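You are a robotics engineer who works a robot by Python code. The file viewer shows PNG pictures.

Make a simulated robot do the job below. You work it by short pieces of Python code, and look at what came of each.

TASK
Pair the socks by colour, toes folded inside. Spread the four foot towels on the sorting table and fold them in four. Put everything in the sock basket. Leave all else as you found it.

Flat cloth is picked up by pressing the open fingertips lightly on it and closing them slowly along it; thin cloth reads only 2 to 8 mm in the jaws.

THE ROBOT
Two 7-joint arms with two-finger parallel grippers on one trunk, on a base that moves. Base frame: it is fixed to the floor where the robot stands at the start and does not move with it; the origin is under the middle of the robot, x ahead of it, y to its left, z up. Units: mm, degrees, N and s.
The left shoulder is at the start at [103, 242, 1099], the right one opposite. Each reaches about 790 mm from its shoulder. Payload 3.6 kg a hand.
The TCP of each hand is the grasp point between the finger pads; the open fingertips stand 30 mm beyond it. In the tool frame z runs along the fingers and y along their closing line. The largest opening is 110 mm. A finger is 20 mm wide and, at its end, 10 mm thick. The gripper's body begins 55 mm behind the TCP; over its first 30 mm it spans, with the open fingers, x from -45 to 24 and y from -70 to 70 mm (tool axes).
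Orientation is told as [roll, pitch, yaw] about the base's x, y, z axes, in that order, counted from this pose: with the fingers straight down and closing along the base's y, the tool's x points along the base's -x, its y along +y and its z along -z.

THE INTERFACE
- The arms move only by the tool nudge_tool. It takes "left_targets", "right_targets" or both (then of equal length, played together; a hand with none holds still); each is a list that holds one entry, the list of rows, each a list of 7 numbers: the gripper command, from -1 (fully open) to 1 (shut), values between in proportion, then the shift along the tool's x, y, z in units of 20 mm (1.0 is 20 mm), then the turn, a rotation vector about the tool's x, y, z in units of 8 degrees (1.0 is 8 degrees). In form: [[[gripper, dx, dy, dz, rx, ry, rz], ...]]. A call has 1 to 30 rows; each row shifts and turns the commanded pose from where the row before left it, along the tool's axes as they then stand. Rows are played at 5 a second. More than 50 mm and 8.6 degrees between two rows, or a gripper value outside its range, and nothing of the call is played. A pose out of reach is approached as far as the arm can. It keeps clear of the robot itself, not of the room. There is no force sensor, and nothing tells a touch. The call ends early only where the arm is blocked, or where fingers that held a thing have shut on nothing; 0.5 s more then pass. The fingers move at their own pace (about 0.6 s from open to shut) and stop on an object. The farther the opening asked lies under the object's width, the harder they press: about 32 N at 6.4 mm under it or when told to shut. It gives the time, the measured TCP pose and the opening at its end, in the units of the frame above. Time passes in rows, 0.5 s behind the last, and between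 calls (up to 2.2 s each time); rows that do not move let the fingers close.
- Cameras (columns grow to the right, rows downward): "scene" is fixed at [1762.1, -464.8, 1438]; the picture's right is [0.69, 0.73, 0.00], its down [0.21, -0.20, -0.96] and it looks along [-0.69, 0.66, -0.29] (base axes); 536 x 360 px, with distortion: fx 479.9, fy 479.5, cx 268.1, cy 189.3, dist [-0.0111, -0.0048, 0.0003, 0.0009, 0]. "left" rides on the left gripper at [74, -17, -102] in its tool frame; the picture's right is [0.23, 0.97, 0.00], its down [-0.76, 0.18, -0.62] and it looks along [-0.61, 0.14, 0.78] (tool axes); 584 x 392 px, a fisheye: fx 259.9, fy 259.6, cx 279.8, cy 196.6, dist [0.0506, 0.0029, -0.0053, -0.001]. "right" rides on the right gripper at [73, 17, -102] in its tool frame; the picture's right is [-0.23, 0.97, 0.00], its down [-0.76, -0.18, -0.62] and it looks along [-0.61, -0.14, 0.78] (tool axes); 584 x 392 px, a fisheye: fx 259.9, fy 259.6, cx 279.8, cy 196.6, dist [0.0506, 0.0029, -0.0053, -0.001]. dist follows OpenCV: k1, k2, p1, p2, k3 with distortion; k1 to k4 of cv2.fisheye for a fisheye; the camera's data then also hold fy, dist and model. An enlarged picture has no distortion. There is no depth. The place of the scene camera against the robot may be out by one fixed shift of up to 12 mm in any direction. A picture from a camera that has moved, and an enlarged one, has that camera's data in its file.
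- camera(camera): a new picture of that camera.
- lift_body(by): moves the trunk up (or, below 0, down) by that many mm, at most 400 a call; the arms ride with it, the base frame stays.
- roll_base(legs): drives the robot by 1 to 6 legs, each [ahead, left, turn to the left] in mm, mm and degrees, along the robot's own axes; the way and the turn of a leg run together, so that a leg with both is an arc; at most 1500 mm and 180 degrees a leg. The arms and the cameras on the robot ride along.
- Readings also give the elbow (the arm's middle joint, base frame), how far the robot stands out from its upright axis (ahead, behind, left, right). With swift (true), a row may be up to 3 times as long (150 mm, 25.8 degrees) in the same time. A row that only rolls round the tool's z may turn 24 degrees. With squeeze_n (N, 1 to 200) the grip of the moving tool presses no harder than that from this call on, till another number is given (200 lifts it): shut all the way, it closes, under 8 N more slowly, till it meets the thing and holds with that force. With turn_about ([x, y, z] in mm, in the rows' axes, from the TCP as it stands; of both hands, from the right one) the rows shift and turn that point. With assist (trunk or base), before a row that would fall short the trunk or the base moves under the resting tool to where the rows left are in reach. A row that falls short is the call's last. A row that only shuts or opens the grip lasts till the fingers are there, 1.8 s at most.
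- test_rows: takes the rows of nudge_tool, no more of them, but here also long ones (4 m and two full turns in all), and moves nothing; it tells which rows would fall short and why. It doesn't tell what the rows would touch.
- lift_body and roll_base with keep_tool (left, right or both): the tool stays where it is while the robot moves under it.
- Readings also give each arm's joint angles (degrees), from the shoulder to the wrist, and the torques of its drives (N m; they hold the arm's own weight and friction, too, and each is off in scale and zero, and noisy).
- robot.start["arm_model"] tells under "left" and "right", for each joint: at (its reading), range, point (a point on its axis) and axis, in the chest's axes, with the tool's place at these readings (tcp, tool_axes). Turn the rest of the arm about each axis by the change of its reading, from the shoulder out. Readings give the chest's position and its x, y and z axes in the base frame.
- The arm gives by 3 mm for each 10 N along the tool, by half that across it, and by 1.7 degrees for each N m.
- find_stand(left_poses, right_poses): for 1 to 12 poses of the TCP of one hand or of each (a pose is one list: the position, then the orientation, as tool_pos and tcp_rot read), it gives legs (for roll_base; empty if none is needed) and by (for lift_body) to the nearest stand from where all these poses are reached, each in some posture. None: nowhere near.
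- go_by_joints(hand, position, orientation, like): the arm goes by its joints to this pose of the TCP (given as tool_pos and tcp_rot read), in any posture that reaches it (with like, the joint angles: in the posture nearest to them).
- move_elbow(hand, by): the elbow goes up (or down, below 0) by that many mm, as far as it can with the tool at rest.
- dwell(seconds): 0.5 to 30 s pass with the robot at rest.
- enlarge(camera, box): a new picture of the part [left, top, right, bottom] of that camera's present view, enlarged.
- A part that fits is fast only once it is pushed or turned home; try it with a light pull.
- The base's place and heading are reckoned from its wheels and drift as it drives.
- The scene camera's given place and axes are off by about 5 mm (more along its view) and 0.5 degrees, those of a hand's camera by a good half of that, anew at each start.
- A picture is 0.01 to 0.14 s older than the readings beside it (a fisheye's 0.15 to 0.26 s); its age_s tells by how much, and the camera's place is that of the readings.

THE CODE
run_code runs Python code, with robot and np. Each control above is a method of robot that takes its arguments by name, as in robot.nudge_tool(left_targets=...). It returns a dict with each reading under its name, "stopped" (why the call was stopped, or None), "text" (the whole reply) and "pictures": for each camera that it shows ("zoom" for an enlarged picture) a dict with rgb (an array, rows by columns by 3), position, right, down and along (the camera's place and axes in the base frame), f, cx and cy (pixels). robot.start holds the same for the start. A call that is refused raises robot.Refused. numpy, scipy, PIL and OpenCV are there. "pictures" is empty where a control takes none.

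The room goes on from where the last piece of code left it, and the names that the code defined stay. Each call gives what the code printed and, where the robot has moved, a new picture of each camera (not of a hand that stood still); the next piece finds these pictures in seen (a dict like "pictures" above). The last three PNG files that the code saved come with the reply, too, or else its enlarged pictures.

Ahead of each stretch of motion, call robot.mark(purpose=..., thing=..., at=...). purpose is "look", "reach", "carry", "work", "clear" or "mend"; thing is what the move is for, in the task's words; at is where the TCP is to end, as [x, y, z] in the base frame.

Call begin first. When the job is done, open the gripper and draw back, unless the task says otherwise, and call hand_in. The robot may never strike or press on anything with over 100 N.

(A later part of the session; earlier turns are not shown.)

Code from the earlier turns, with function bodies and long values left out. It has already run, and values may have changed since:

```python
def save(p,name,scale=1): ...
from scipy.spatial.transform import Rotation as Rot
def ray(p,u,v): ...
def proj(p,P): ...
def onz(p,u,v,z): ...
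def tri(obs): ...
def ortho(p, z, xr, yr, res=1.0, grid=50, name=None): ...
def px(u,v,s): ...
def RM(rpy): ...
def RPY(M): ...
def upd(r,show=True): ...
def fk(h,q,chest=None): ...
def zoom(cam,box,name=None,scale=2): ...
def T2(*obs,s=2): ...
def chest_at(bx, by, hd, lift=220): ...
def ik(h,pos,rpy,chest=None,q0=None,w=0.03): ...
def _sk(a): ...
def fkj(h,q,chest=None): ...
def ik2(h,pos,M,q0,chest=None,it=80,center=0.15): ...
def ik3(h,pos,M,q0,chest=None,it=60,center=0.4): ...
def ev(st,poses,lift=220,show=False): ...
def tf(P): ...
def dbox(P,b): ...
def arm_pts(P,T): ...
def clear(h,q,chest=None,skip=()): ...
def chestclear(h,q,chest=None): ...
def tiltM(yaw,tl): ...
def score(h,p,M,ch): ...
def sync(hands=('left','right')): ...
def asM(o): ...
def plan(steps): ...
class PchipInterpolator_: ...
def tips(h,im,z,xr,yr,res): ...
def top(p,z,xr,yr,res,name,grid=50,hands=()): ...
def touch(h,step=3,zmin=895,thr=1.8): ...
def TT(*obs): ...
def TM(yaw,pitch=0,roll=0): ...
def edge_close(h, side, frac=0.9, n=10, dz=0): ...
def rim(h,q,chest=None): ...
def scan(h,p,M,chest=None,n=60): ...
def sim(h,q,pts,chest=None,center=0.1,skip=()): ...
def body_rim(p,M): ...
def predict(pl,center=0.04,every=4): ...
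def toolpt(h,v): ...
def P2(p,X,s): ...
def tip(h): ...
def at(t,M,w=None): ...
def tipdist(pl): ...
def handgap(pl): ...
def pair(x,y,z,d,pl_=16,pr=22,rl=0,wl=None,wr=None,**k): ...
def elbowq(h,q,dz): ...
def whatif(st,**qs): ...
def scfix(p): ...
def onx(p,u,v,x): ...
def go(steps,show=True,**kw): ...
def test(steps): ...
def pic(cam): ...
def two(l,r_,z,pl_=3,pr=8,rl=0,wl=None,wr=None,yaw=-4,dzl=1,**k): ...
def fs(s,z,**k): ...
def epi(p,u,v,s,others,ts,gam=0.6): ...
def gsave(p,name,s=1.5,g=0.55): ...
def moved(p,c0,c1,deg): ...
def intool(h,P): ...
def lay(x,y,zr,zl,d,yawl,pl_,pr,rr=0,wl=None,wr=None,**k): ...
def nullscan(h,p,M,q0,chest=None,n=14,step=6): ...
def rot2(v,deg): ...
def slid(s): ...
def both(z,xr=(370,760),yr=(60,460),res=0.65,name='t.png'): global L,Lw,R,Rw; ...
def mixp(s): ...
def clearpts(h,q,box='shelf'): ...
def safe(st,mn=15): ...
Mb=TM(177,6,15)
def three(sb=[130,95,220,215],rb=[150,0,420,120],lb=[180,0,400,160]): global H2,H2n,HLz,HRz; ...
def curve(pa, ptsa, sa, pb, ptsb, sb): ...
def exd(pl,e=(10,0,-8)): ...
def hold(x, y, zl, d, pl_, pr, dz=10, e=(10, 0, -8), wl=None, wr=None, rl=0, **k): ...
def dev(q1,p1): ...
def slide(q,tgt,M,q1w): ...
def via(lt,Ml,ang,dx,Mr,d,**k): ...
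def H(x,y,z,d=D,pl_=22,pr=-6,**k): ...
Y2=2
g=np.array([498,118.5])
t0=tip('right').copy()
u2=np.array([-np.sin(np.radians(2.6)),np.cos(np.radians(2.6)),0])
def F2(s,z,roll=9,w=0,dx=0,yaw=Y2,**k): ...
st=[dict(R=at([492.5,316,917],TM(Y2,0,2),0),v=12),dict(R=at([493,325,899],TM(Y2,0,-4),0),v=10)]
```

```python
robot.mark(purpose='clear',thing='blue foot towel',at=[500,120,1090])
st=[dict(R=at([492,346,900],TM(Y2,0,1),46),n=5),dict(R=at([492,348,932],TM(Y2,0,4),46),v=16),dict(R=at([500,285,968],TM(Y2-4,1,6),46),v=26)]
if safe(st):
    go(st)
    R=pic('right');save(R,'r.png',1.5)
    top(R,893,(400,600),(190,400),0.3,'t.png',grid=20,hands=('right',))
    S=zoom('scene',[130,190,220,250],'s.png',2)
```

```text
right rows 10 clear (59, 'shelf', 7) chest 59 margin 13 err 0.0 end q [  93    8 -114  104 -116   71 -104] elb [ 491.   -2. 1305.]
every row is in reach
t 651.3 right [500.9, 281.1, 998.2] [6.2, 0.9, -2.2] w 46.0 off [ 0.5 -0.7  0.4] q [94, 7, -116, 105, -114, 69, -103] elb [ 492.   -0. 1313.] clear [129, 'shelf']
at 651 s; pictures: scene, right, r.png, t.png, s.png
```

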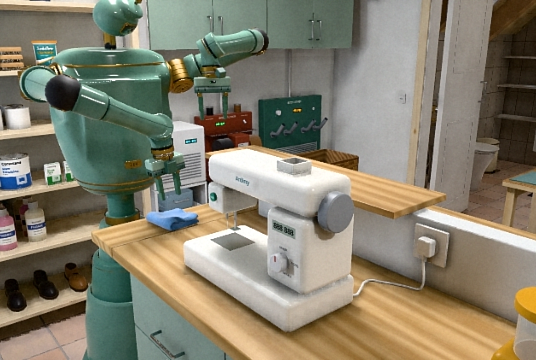

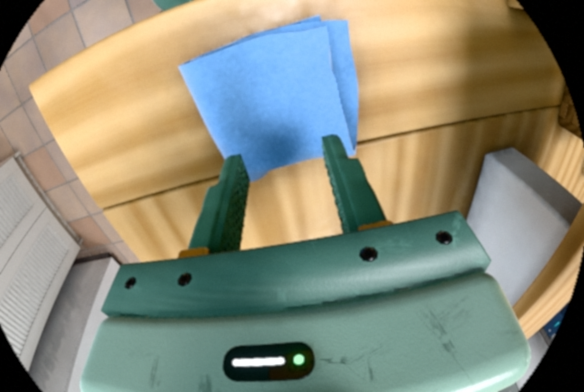

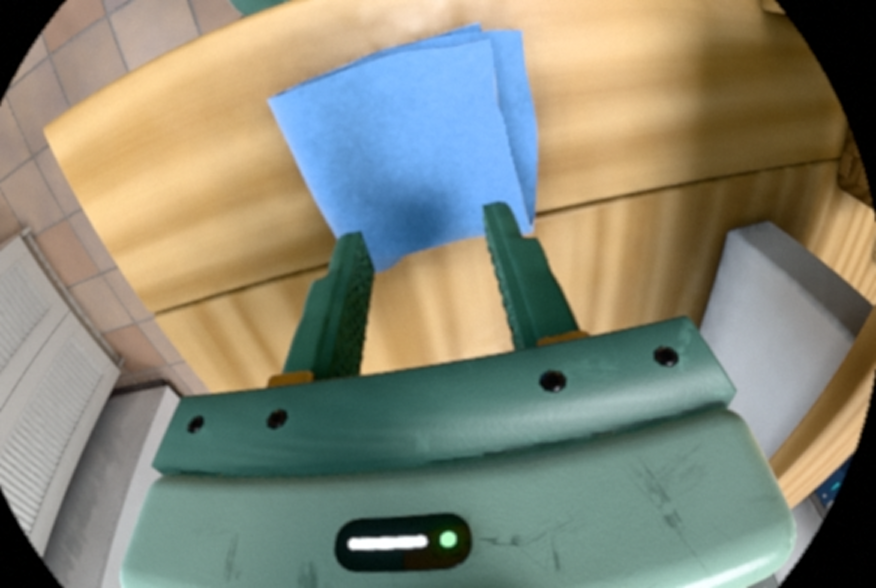

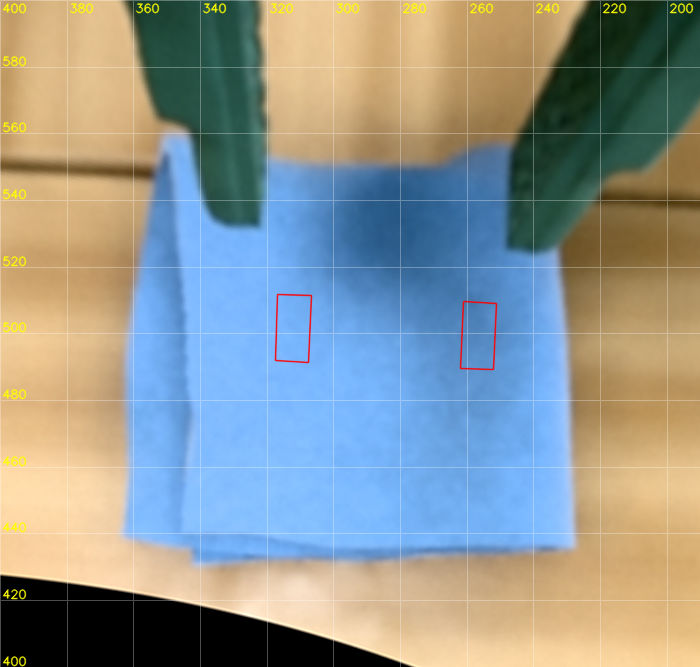

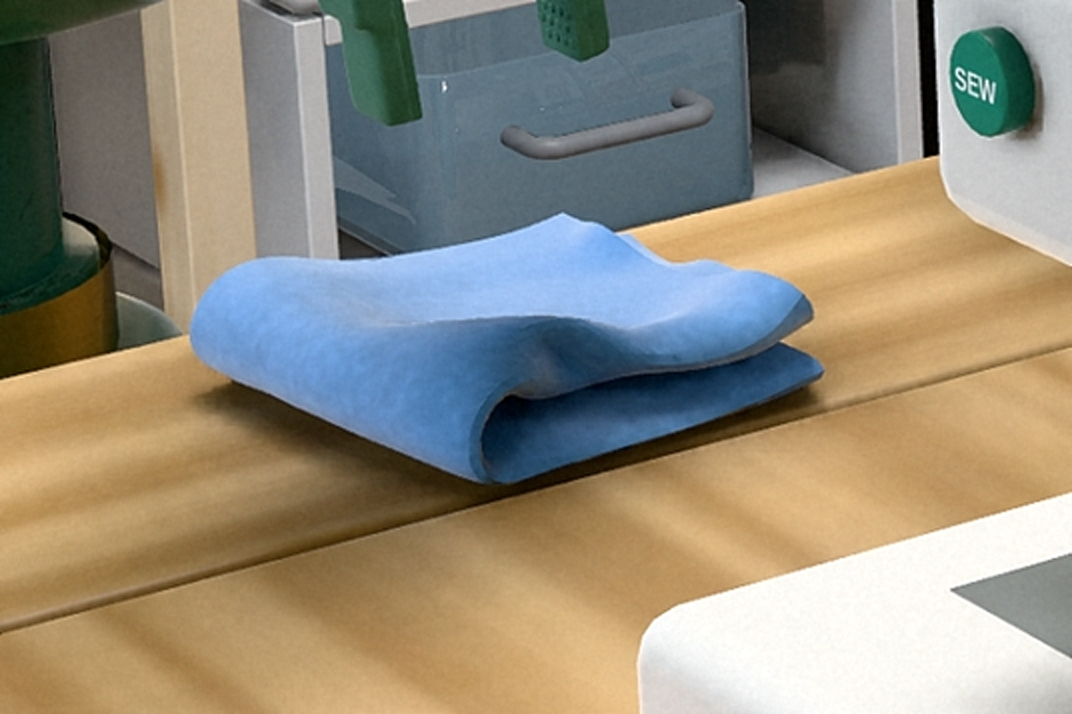

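```python
robot.mark(purpose='reach',thing='folded blue foot towel',at=[498,348,913])
st=[dict(L=at([520,410,1165],TM(160,2,2),62),R=at([502,175,1015],TM(-12,2,3),46),v=30),
    dict(L=at([506,345,1075],TM(172,1,6),62),R=at([500,105,1060],TM(-30,3,0),46),v=30),
    dict(L=at([498,341,930],TM(180,0,10),62),R=at([500,100,1062],TM(-30,3,0),46),v=28)]
print(handgap(plan(st)))
if safe(st):
    go(st)
    L=pic('left');save(L,'l.png',1.5)
    top(L,890,(400,600),(200,420),0.3,'t.png',grid=20,hands=('left',))
```

```text
95.0
left rows 14 clear (40, 'shelf', 13) chest 118 margin 17 err 0.0 end q [  86   32 -117  118 -131   66   79] elb [ 502.  641. 1271.]
right rows 14 clear (127, 'shelf', 0) chest 63 margin 21 err 0.0 end q [ 110   40 -117  123 -108   81  -98] elb [ 416. -160. 1382.]
every row is in reach
t 654.5 left [497.5, 346.3, 959.2] [10.0, 0.0, 179.9] w 62.1 off [-0.5  0.1 -0.3] q [87, 31, -118, 119, -131, 65, 80] elb [ 504.  638. 1275.] clear [42, 'shelf']
t 654.5 right [501.1, 98.8, 1092.4] [0.4, 3.2, -29.9] w 46.0 off [-0.3 -0.4  0.4] q [110, 40, -118, 124, -108, 81, -98] elb [ 414. -162. 1382.] clear [237, 'head']
at 654 s; pictures: scene, right, left, l.png, t.png
```

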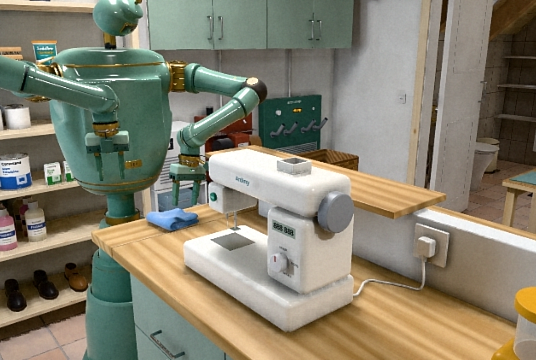

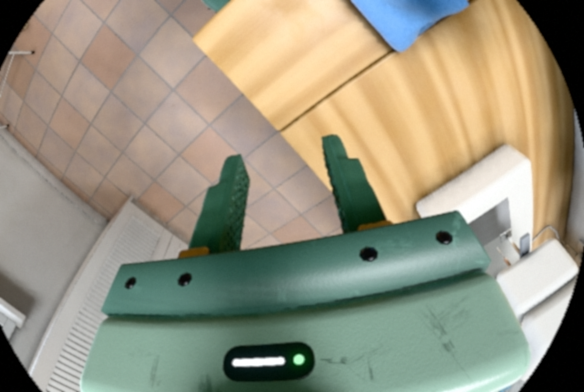

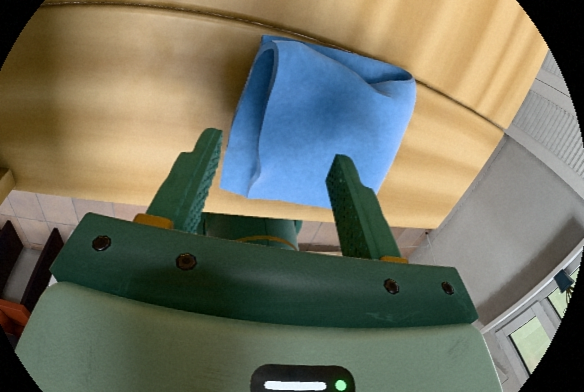

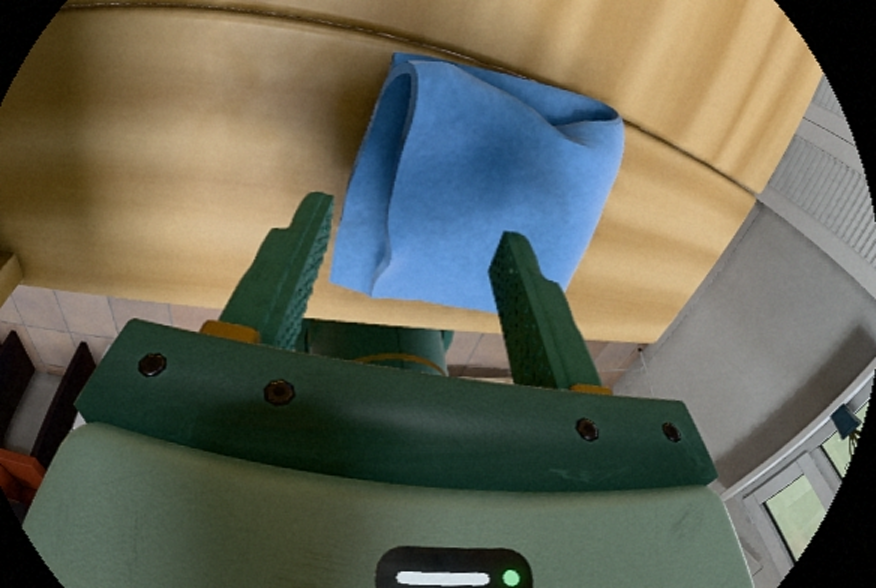

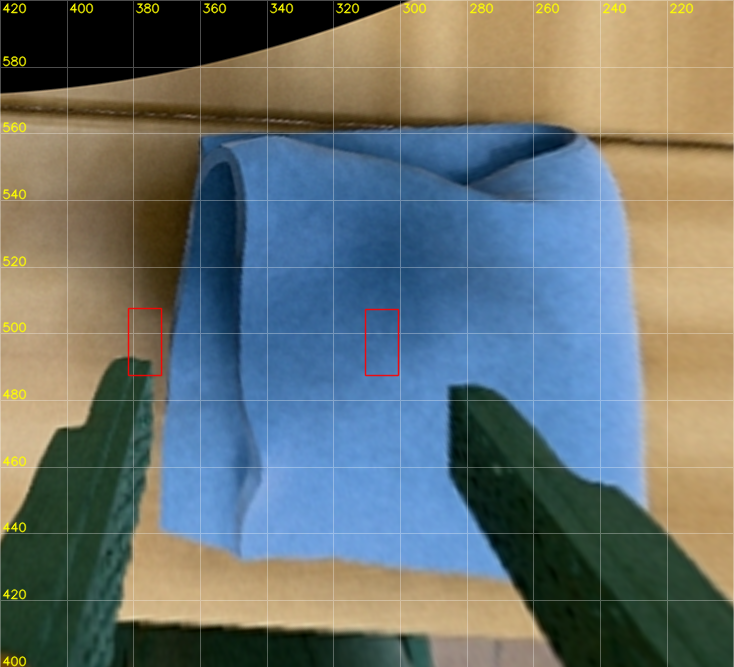

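```python
c=np.array([497.5,344.])
st=[dict(L=at([c[0],c[1],897],TM(180,0,10),62),v=14),dict(L=at([c[0],c[1],883.5],TM(180,0,10),62),v=6)]
st2=[dict(L=at([c[0],c[1]-24,882],TM(180,0,14),0),n=10),dict(L=(None,None,0),n=2)]
if safe(st+st2,mn=12):
    go(st);go(st2)
    L=pic('left');save(L,'l.png',1.5)
    S=zoom('scene',[130,190,220,250],'s.png',2)
```

```text
left rows 18 clear (21, 'shelf', 16) chest 123 margin 26 err 0.0 end q [  78   30 -117  111 -135   59   81] elb [ 497.  629. 1231.]
every row is in reach
t 655.9 left [497.3, 349.2, 914.8] [10.0, 0.0, 179.9] w 62.3 off [-0.2 -0.   1.8] q [81, 30, -120, 113, -134, 62, 80] elb [ 499.  634. 1245.] clear [26, 'shelf']
t 658.4 left [497.7, 327.5, 915.4] [13.9, 0.3, -180.0] w 10.1 off [0.2 0.2 4.3] q [79, 29, -118, 112, -135, 59, 82] elb [ 500.  627. 1238.] clear [26, 'shelf']
at 658 s; pictures: scene, left, l.png, s.png
```

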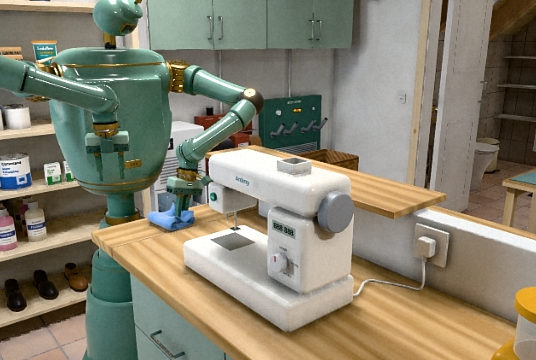

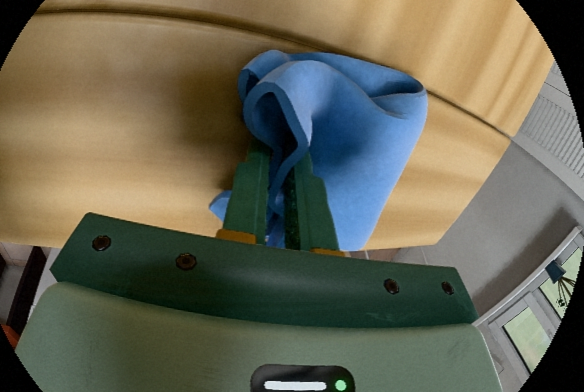

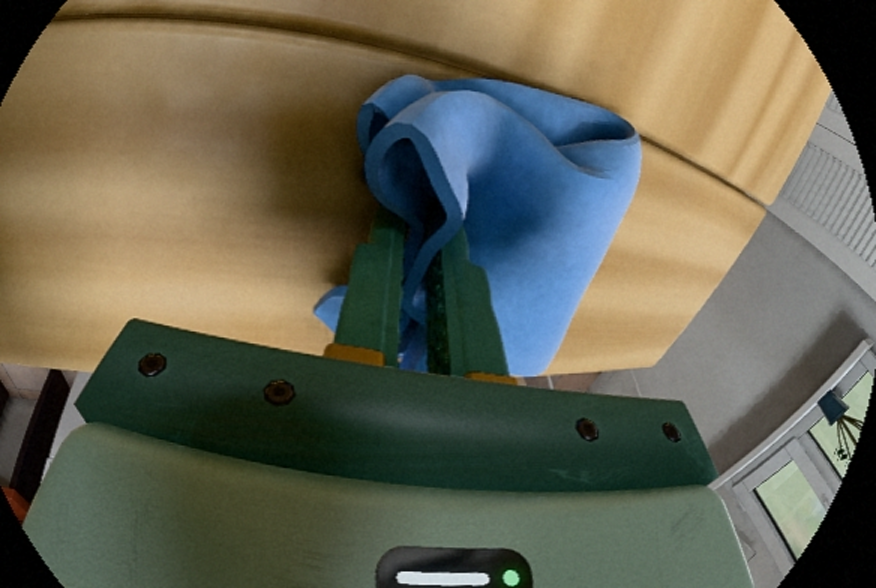

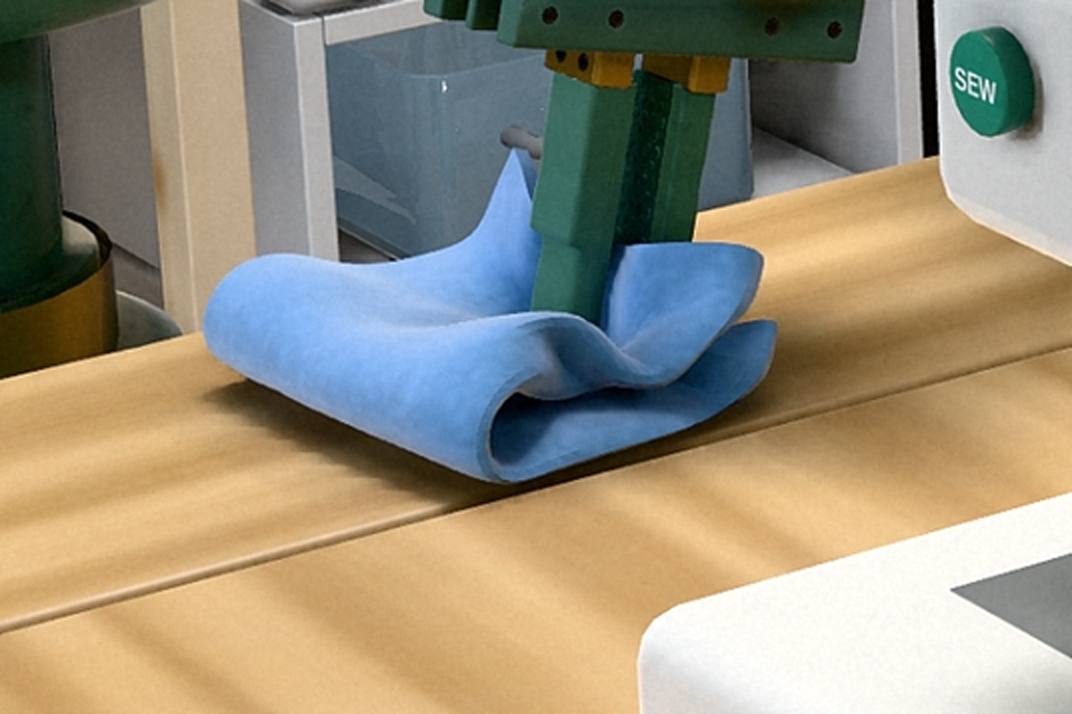

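```python
robot.mark(purpose='carry',thing='folded blue foot towel',at=[528,867,985])
go([dict(L=at([498,312,925],TM(180,0,14),0),v=14)])
L=pic('left');save(L,'l.png',1.5)
S=zoom('scene',[130,175,220,250],'s.png',2)
print(Rot.from_matrix(Mb@RM([0,0,0]).T).as_euler('xyz',degrees=True))
```

```text
t 659.6 left [497.1, 319.6, 954.1] [13.7, 0.1, -179.9] w 9.4 off [-0.9  0.3 -0. ] q [84, 29, -116, 116, -132, 63, 82] elb [ 505.  628. 1260.] clear [60, 'shelf']
[ 15.   6. 177.]
at 660 s; pictures: scene, left, l.png, s.png
```

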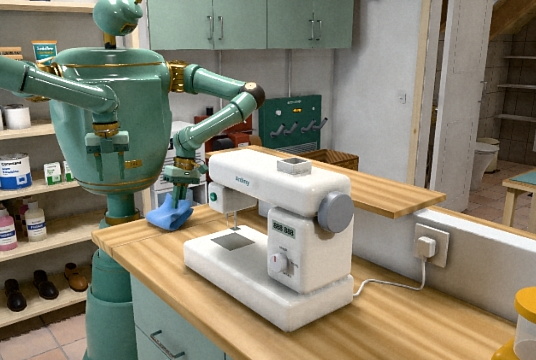

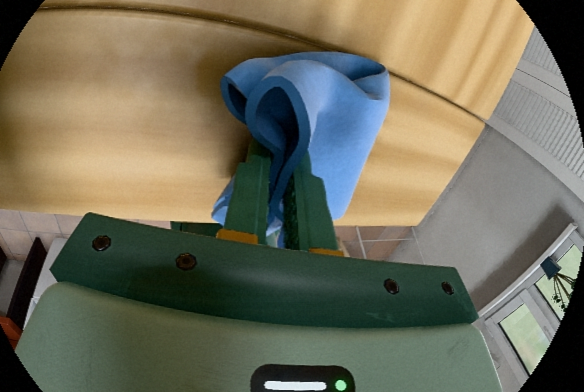

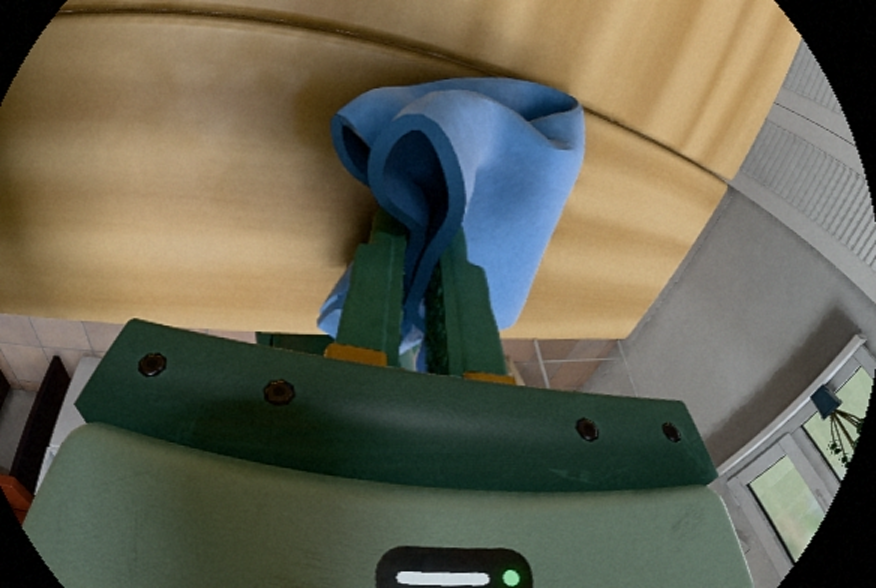

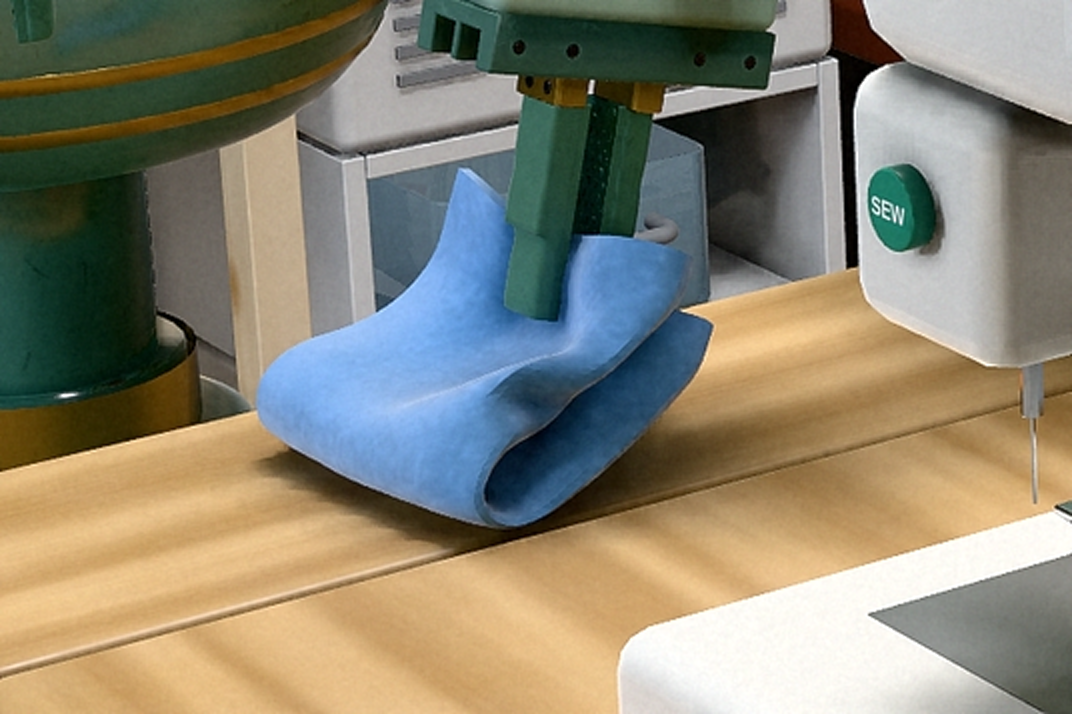

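```python
st=[dict(L=at([502,295,1030],TM(179,2,14),0),v=26),dict(L=at([508,325,1150],Mb,0),v=30),dict(L=at([515,470,1208],Mb,0),v=32),dict(L=at([526,740,1205],Mb,0),v=34),dict(L=at([528,803,1140],Mb,0),v=24)]
if safe(st,mn=12):
    go(st)
    L=pic('left');save(L,'l.png',1.5)
    top(L,950,(400,700),(690,1120),0.5,'t.png',grid=50,hands=('left',))
```

```text
left rows 27 clear (59, 'shelf', 0) chest 106 margin 11 err 0.0 end q [ 121   99 -108   94 -117  117  -41] elb [ 225.  831. 1301.]
every row is in reach
t 665.5 left [525.5, 810.4, 1168.8] [15.1, 5.9, 177.2] w 9.4 off [ 0.1 -0.5 -0. ] q [120, 99, -107, 95, -117, 117, -41] elb [ 225.  832. 1301.] clear [175, 'shelf']
at 666 s; pictures: scene, left, l.png, t.png
```

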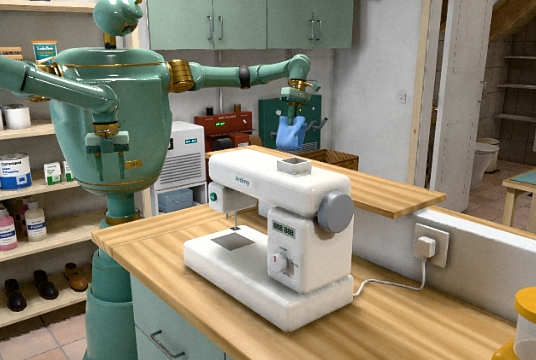

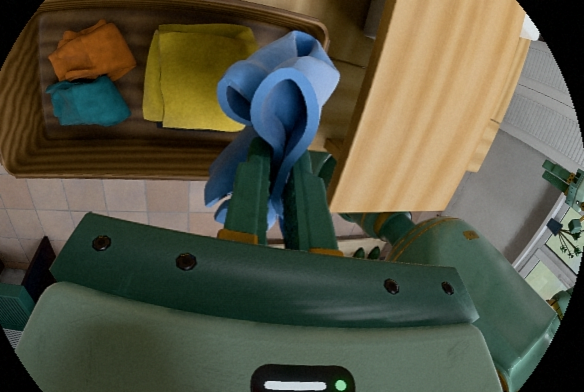

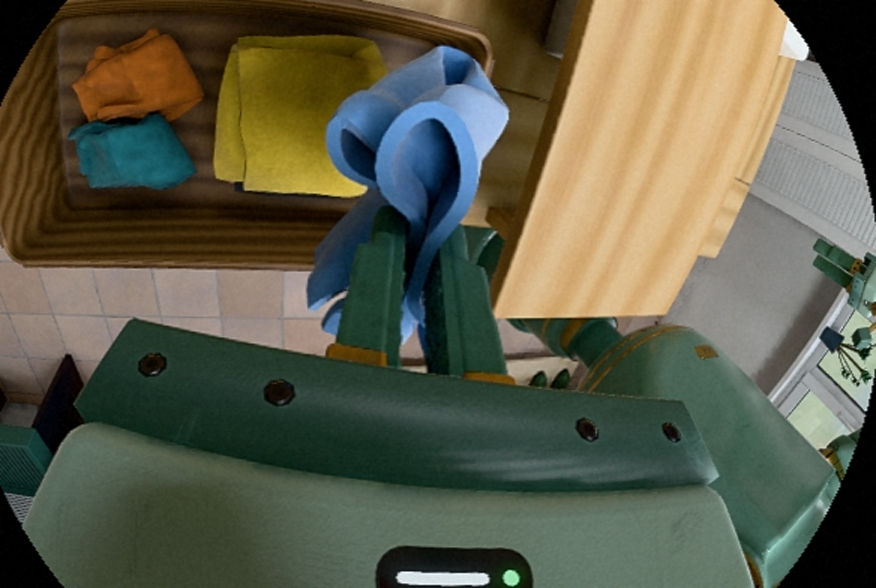

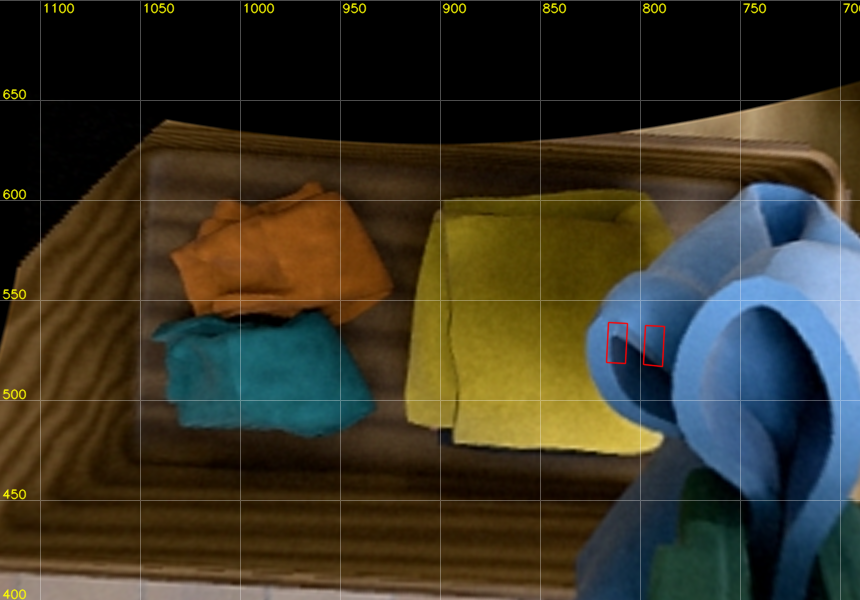

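```python
st=[dict(L=at([527,800,1080],Mb,0),v=22),dict(L=at([526,799,1040],Mb,0),v=14)]
st2=[dict(L=at([526,815,1012],Mb,0),v=12),dict(L=at([528,853,967],Mb,0),v=14),dict(L=at([529,860,957],Mb,0),v=8)]
if safe(st+st2,mn=12):
    L0=L
    go(st)
    L=pic('left');save(L,'l.png',1.5)
    top(L,950,(400,700),(690,1120),0.5,'t.png',grid=50,hands=('left',))
```

```text
left rows 16 clear (84, 'shelf', 7) chest 239 margin 12 err 0.0 end q [ 107   89 -135   73  -81   71  -47] elb [ 272.  827. 1306.]
every row is in reach
t 667.5 left [523.2, 807.3, 1069.8] [15.0, 5.8, 177.2] w 9.4 off [-0.2  0.4  1. ] q [120, 100, -124, 95, -108, 93, -33] elb [ 221.  831. 1291.] clear [90, 'shelf']
at 668 s; pictures: scene, left, l.png, t.png
```

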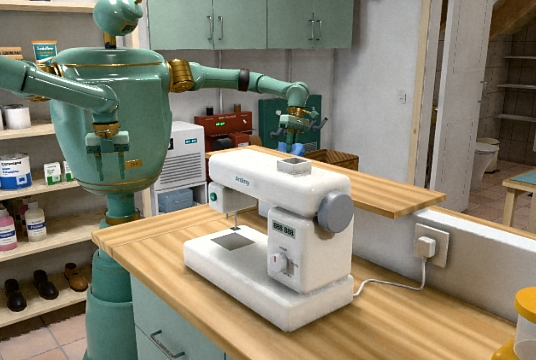

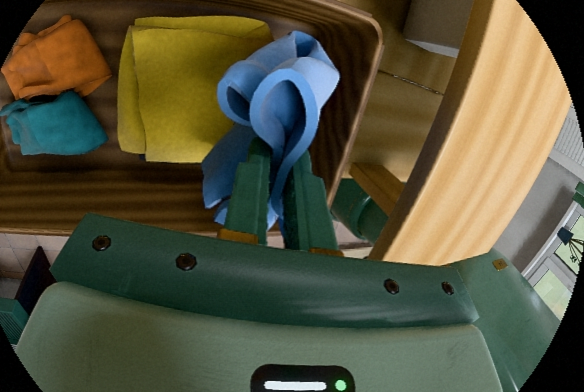

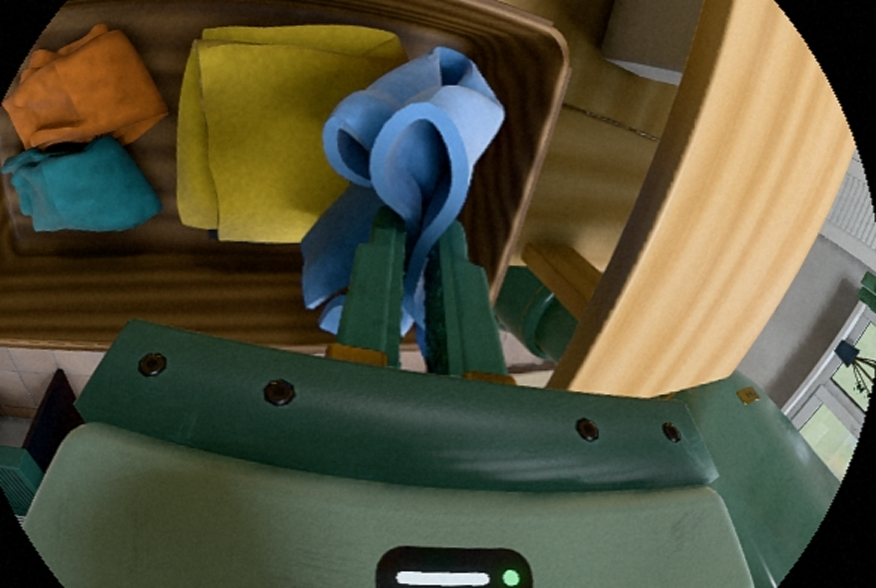

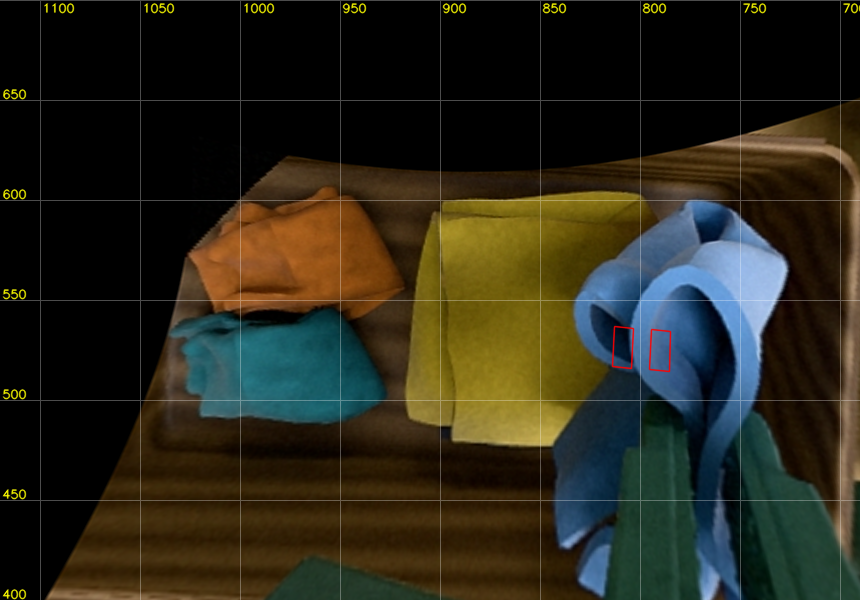

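```python
print(TT((L0,234,188,1.5),(L,219,238,1.5)),TT((L0,239,50,1.5),(L,199,40,1.5)))
st2=[dict(L=at([527,813,1030],Mb,0),v=12),dict(L=at([528,829,1003],Mb,0),v=12),dict(L=at([529,856,969],Mb,0),v=14),dict(L=at([530,862,959],Mb,0),v=8)]
if safe(st2,mn=12):
    go(st2)
    L=pic('left');save(L,'l.png',1.5)
    top(L,960,(400,700),(690,1120),0.5,'t.png',grid=50,hands=('left',))
```

```text
(array([472.8, 901.1, 931. ]), [3.4, 3.4]) (array([591.7, 890.4, 993.6]), [1.2, 1.2])
left rows 11 clear (89, 'shelf', 0) chest 239 margin 10 err 0.0 end q [ 109   89 -137   72  -81   72  -48] elb [ 273.  827. 1307.]
every row is in reach
t 670.2 left [527.7, 869.6, 989.3] [15.0, 5.9, 176.9] w 9.2 off [ 0.3 -0.3  1.5] q [106, 89, -133, 72, -81, 72, -48] elb [ 272.  827. 1306.] clear [115, 'shelf']
at 670 s; pictures: scene, left, l.png, t.png
```

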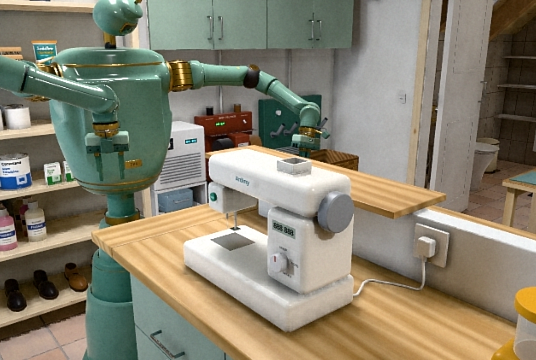

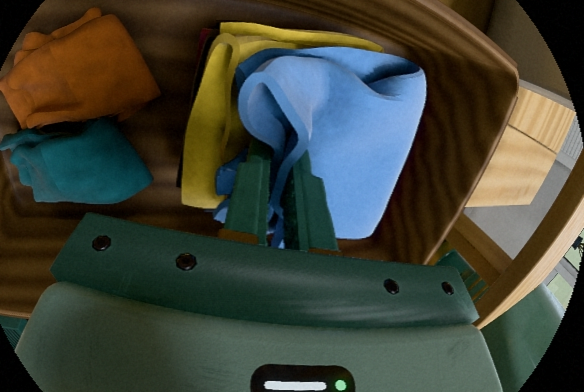

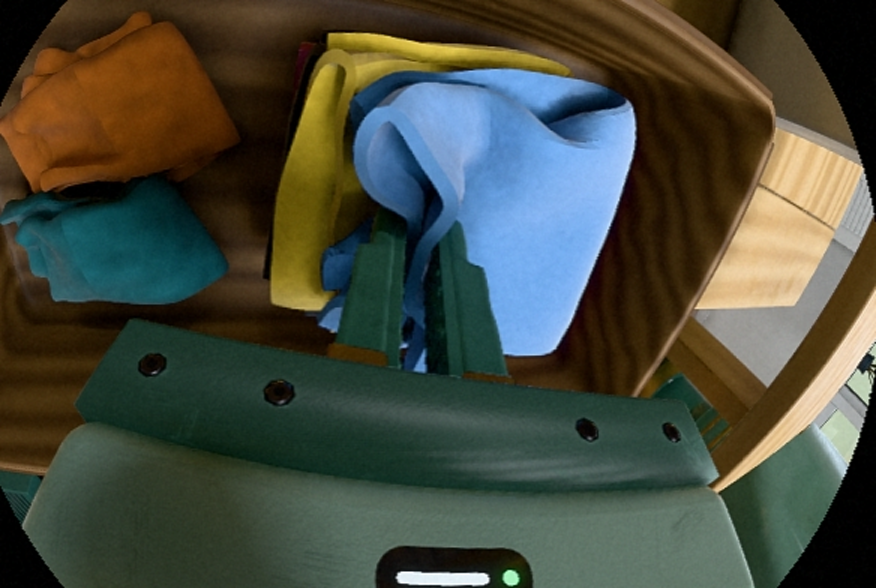

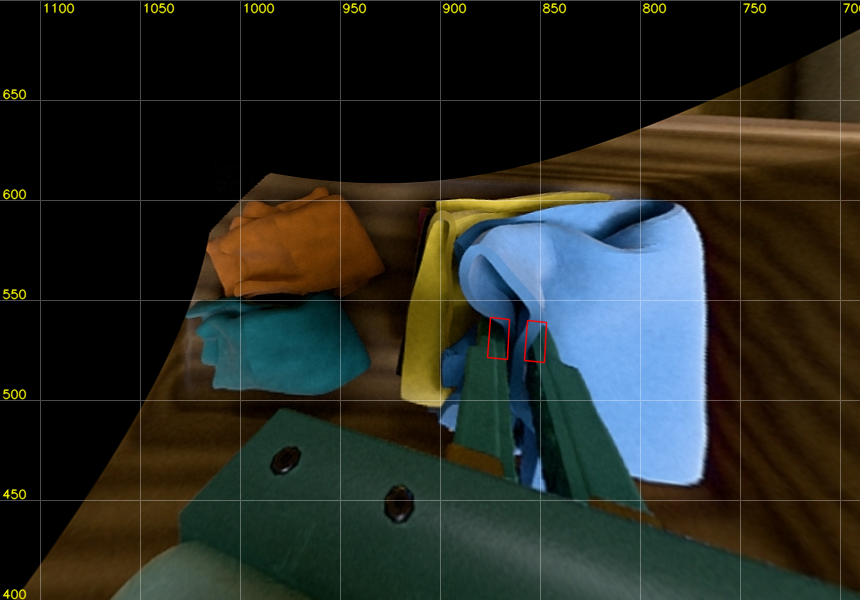

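```python
robot.mark(purpose='clear',thing='folded blue foot towel',at=[532,855,1180])
M8=TM(177,6,8)
st=[dict(L=at([531,890,960],M8,64),n=6),dict(L=at([533,905,991],M8,64),v=12),dict(L=at([532,890,1048],M8,64),v=20),dict(L=at([532,850,1150],M8,70),v=28)]
if safe(st,mn=12):
    go(st)
    L=pic('left');save(L,'l.png',1.5)
    top(L,965,(400,700),(690,1120),0.5,'t.png',grid=50,hands=('left',))
    Lz=zoom('left',[60,0,340,190]);gsave(Lz,'z.png',1.5,0.8)
```

```text
left rows 16 clear (116, 'shelf', 0) chest 240 margin 14 err 0.0 end q [ 114   97 -100   89 -124  119  -47] elb [ 231.  832. 1311.]
every row is in reach
t 674.2 left [528.9, 854.6, 1180.3] [7.8, 6.1, 177.2] w 70.4 off [-0.2  0.3  0.8] q [112, 98, -97, 89, -124, 118, -46] elb [ 230.  832. 1312.] clear [197, 'shelf']
at 674 s; pictures: scene, left, l.png, t.png, z.png
```

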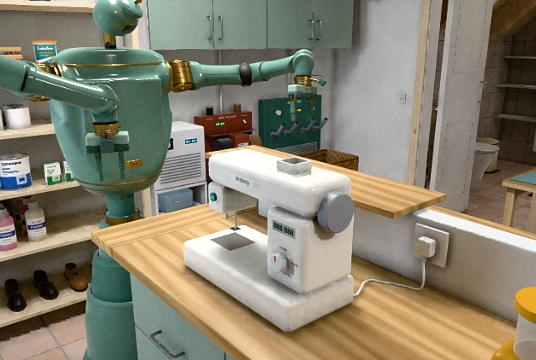

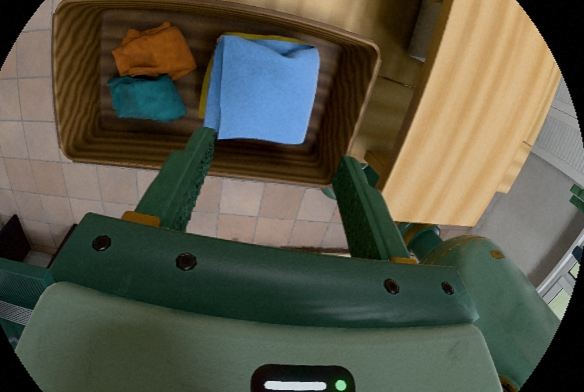

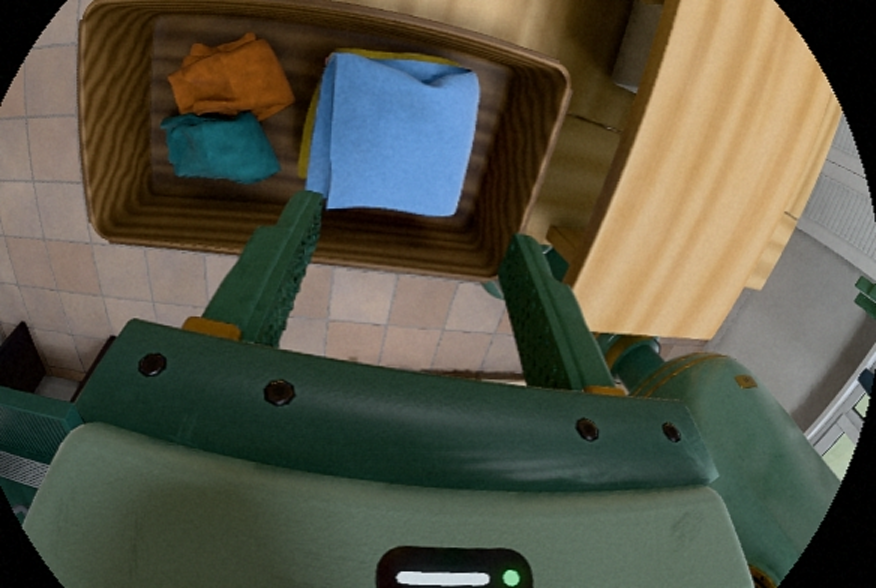

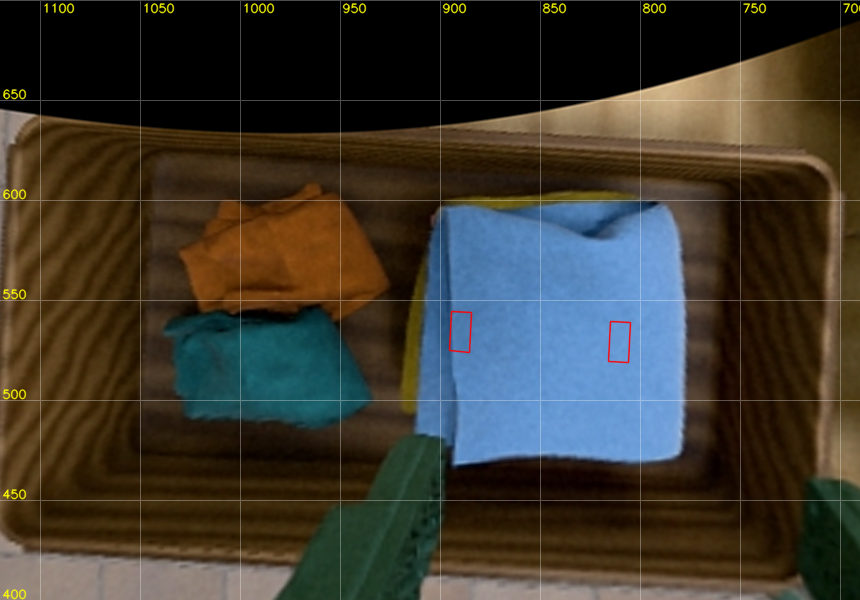

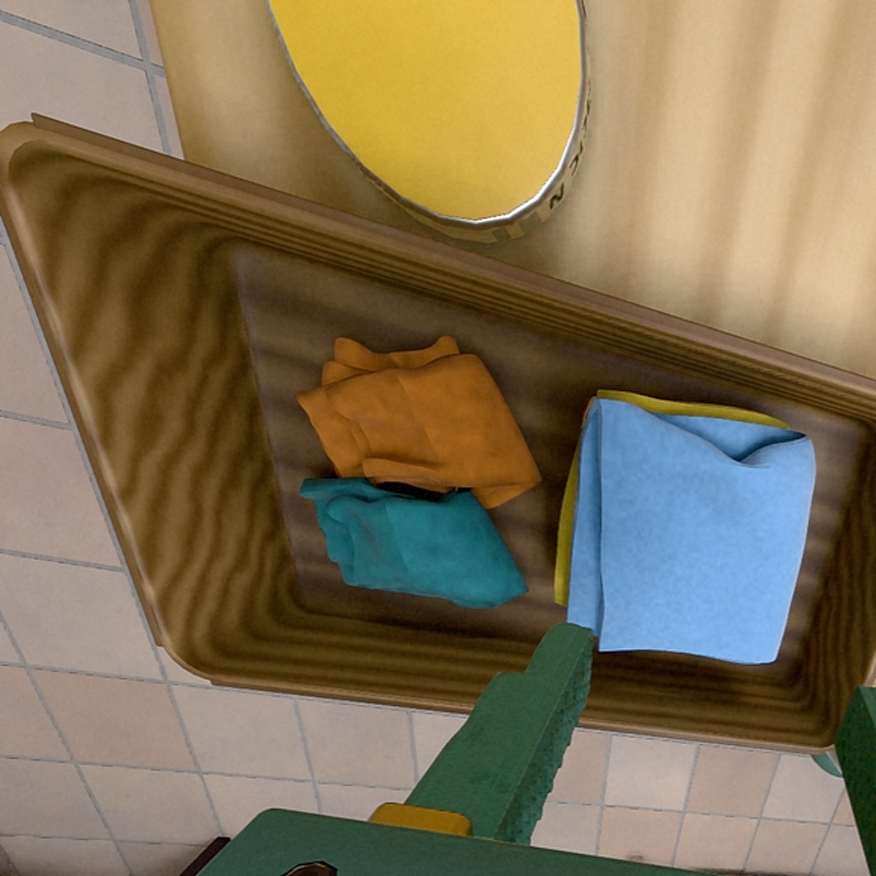

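```python
S=pic('scene');S0=robot.start['pictures']['scene']
save(np.vstack([S0['rgb'],S['rgb']]),'s.png',1.6)
Lw=zoom('left',[0,0,584,20]);gsave(Lw,'l.png',1.5,0.9)
Rw=zoom('right',[0,0,584,20]);gsave(Rw,'r.png',1.5,0.9)
```

```text
at 674 s; pictures: s.png, l.png, r.png
```

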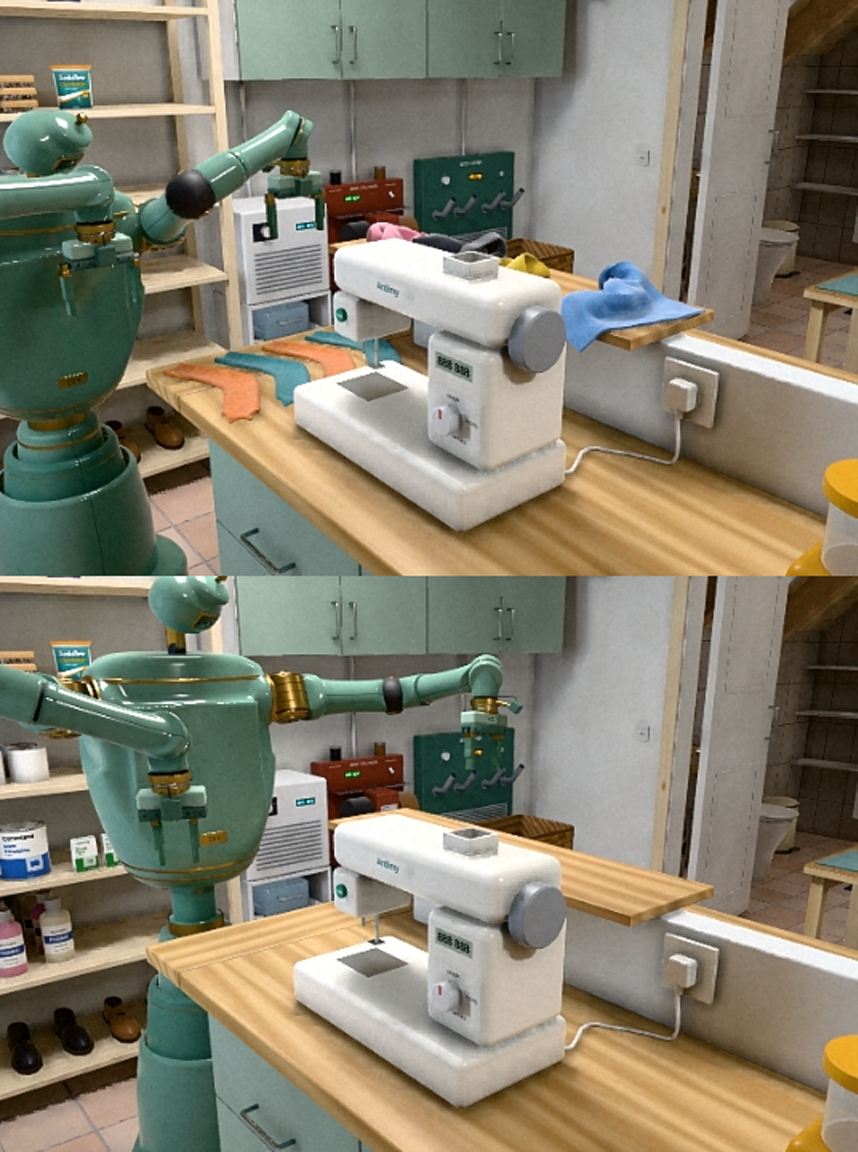

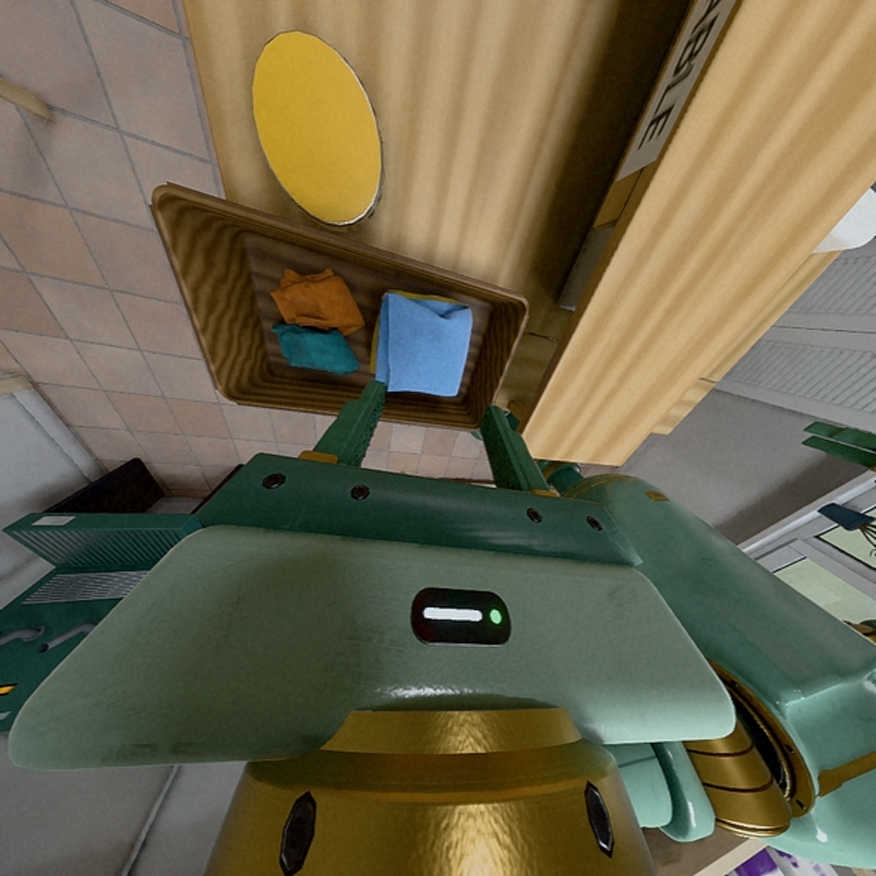

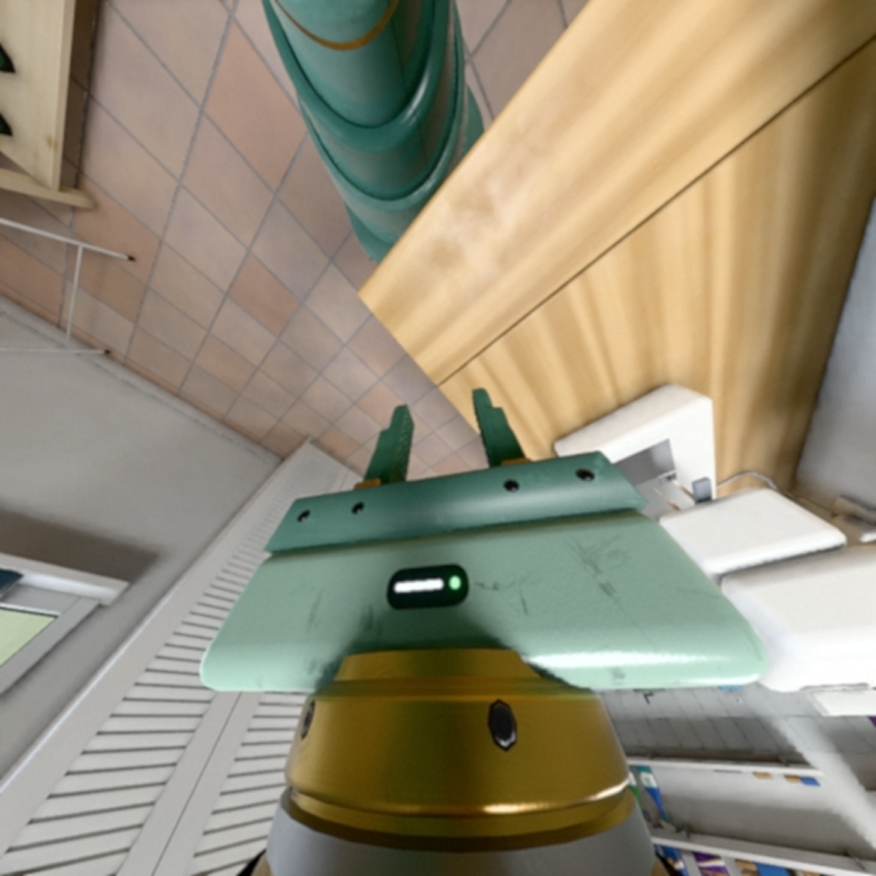

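```python
robot.mark(purpose='clear',thing='hands away from the sock basket and table',at=[440,815,1240])
st=[dict(L=at([440,815,1210],TM(177,3,2),110),R=at([465,50,1085],TM(-30,3,0),110),v=22)]
if safe(st,mn=20):
    go(st)
    L=pic('left');save(L,'l.png',1.5)
    Lz=zoom('left',[100,0,360,150]);gsave(Lz,'z.png',1.5,0.8)
    Lw=zoom('left',[0,0,584,20]);gsave(Lw,'w.png',1.5,0.9)
```

```text
left rows 6 clear (197, 'shelf', 0) chest 235 margin 20 err 0.0 end q [ 105  109  -77  111 -140  144  -52] elb [ 165.  828. 1310.]
right rows 6 clear (236, 'head', 0) chest 98 margin 11 err 0.0 end q [ 116   52 -120  133 -109   85 -104] elb [ 362. -208. 1390.]
every row is in reach
t 676.0 left [439.0, 816.1, 1240.6] [2.0, 3.1, 176.8] w 109.9 off [ 0.5 -0.   0.7] q [102, 110, -75, 112, -137, 141, -50] elb [ 162.  827. 1317.] clear [229, 'shelf']
t 676.0 right [465.9, 49.6, 1114.7] [0.3, 2.9, -29.9] w 109.9 off [-0.5  0.4 -0.3] q [117, 52, -121, 133, -108, 84, -103] elb [ 361. -209. 1392.] clear [286, 'head']
at 676 s; pictures: scene, right, left, l.png, z.png, w.png
```

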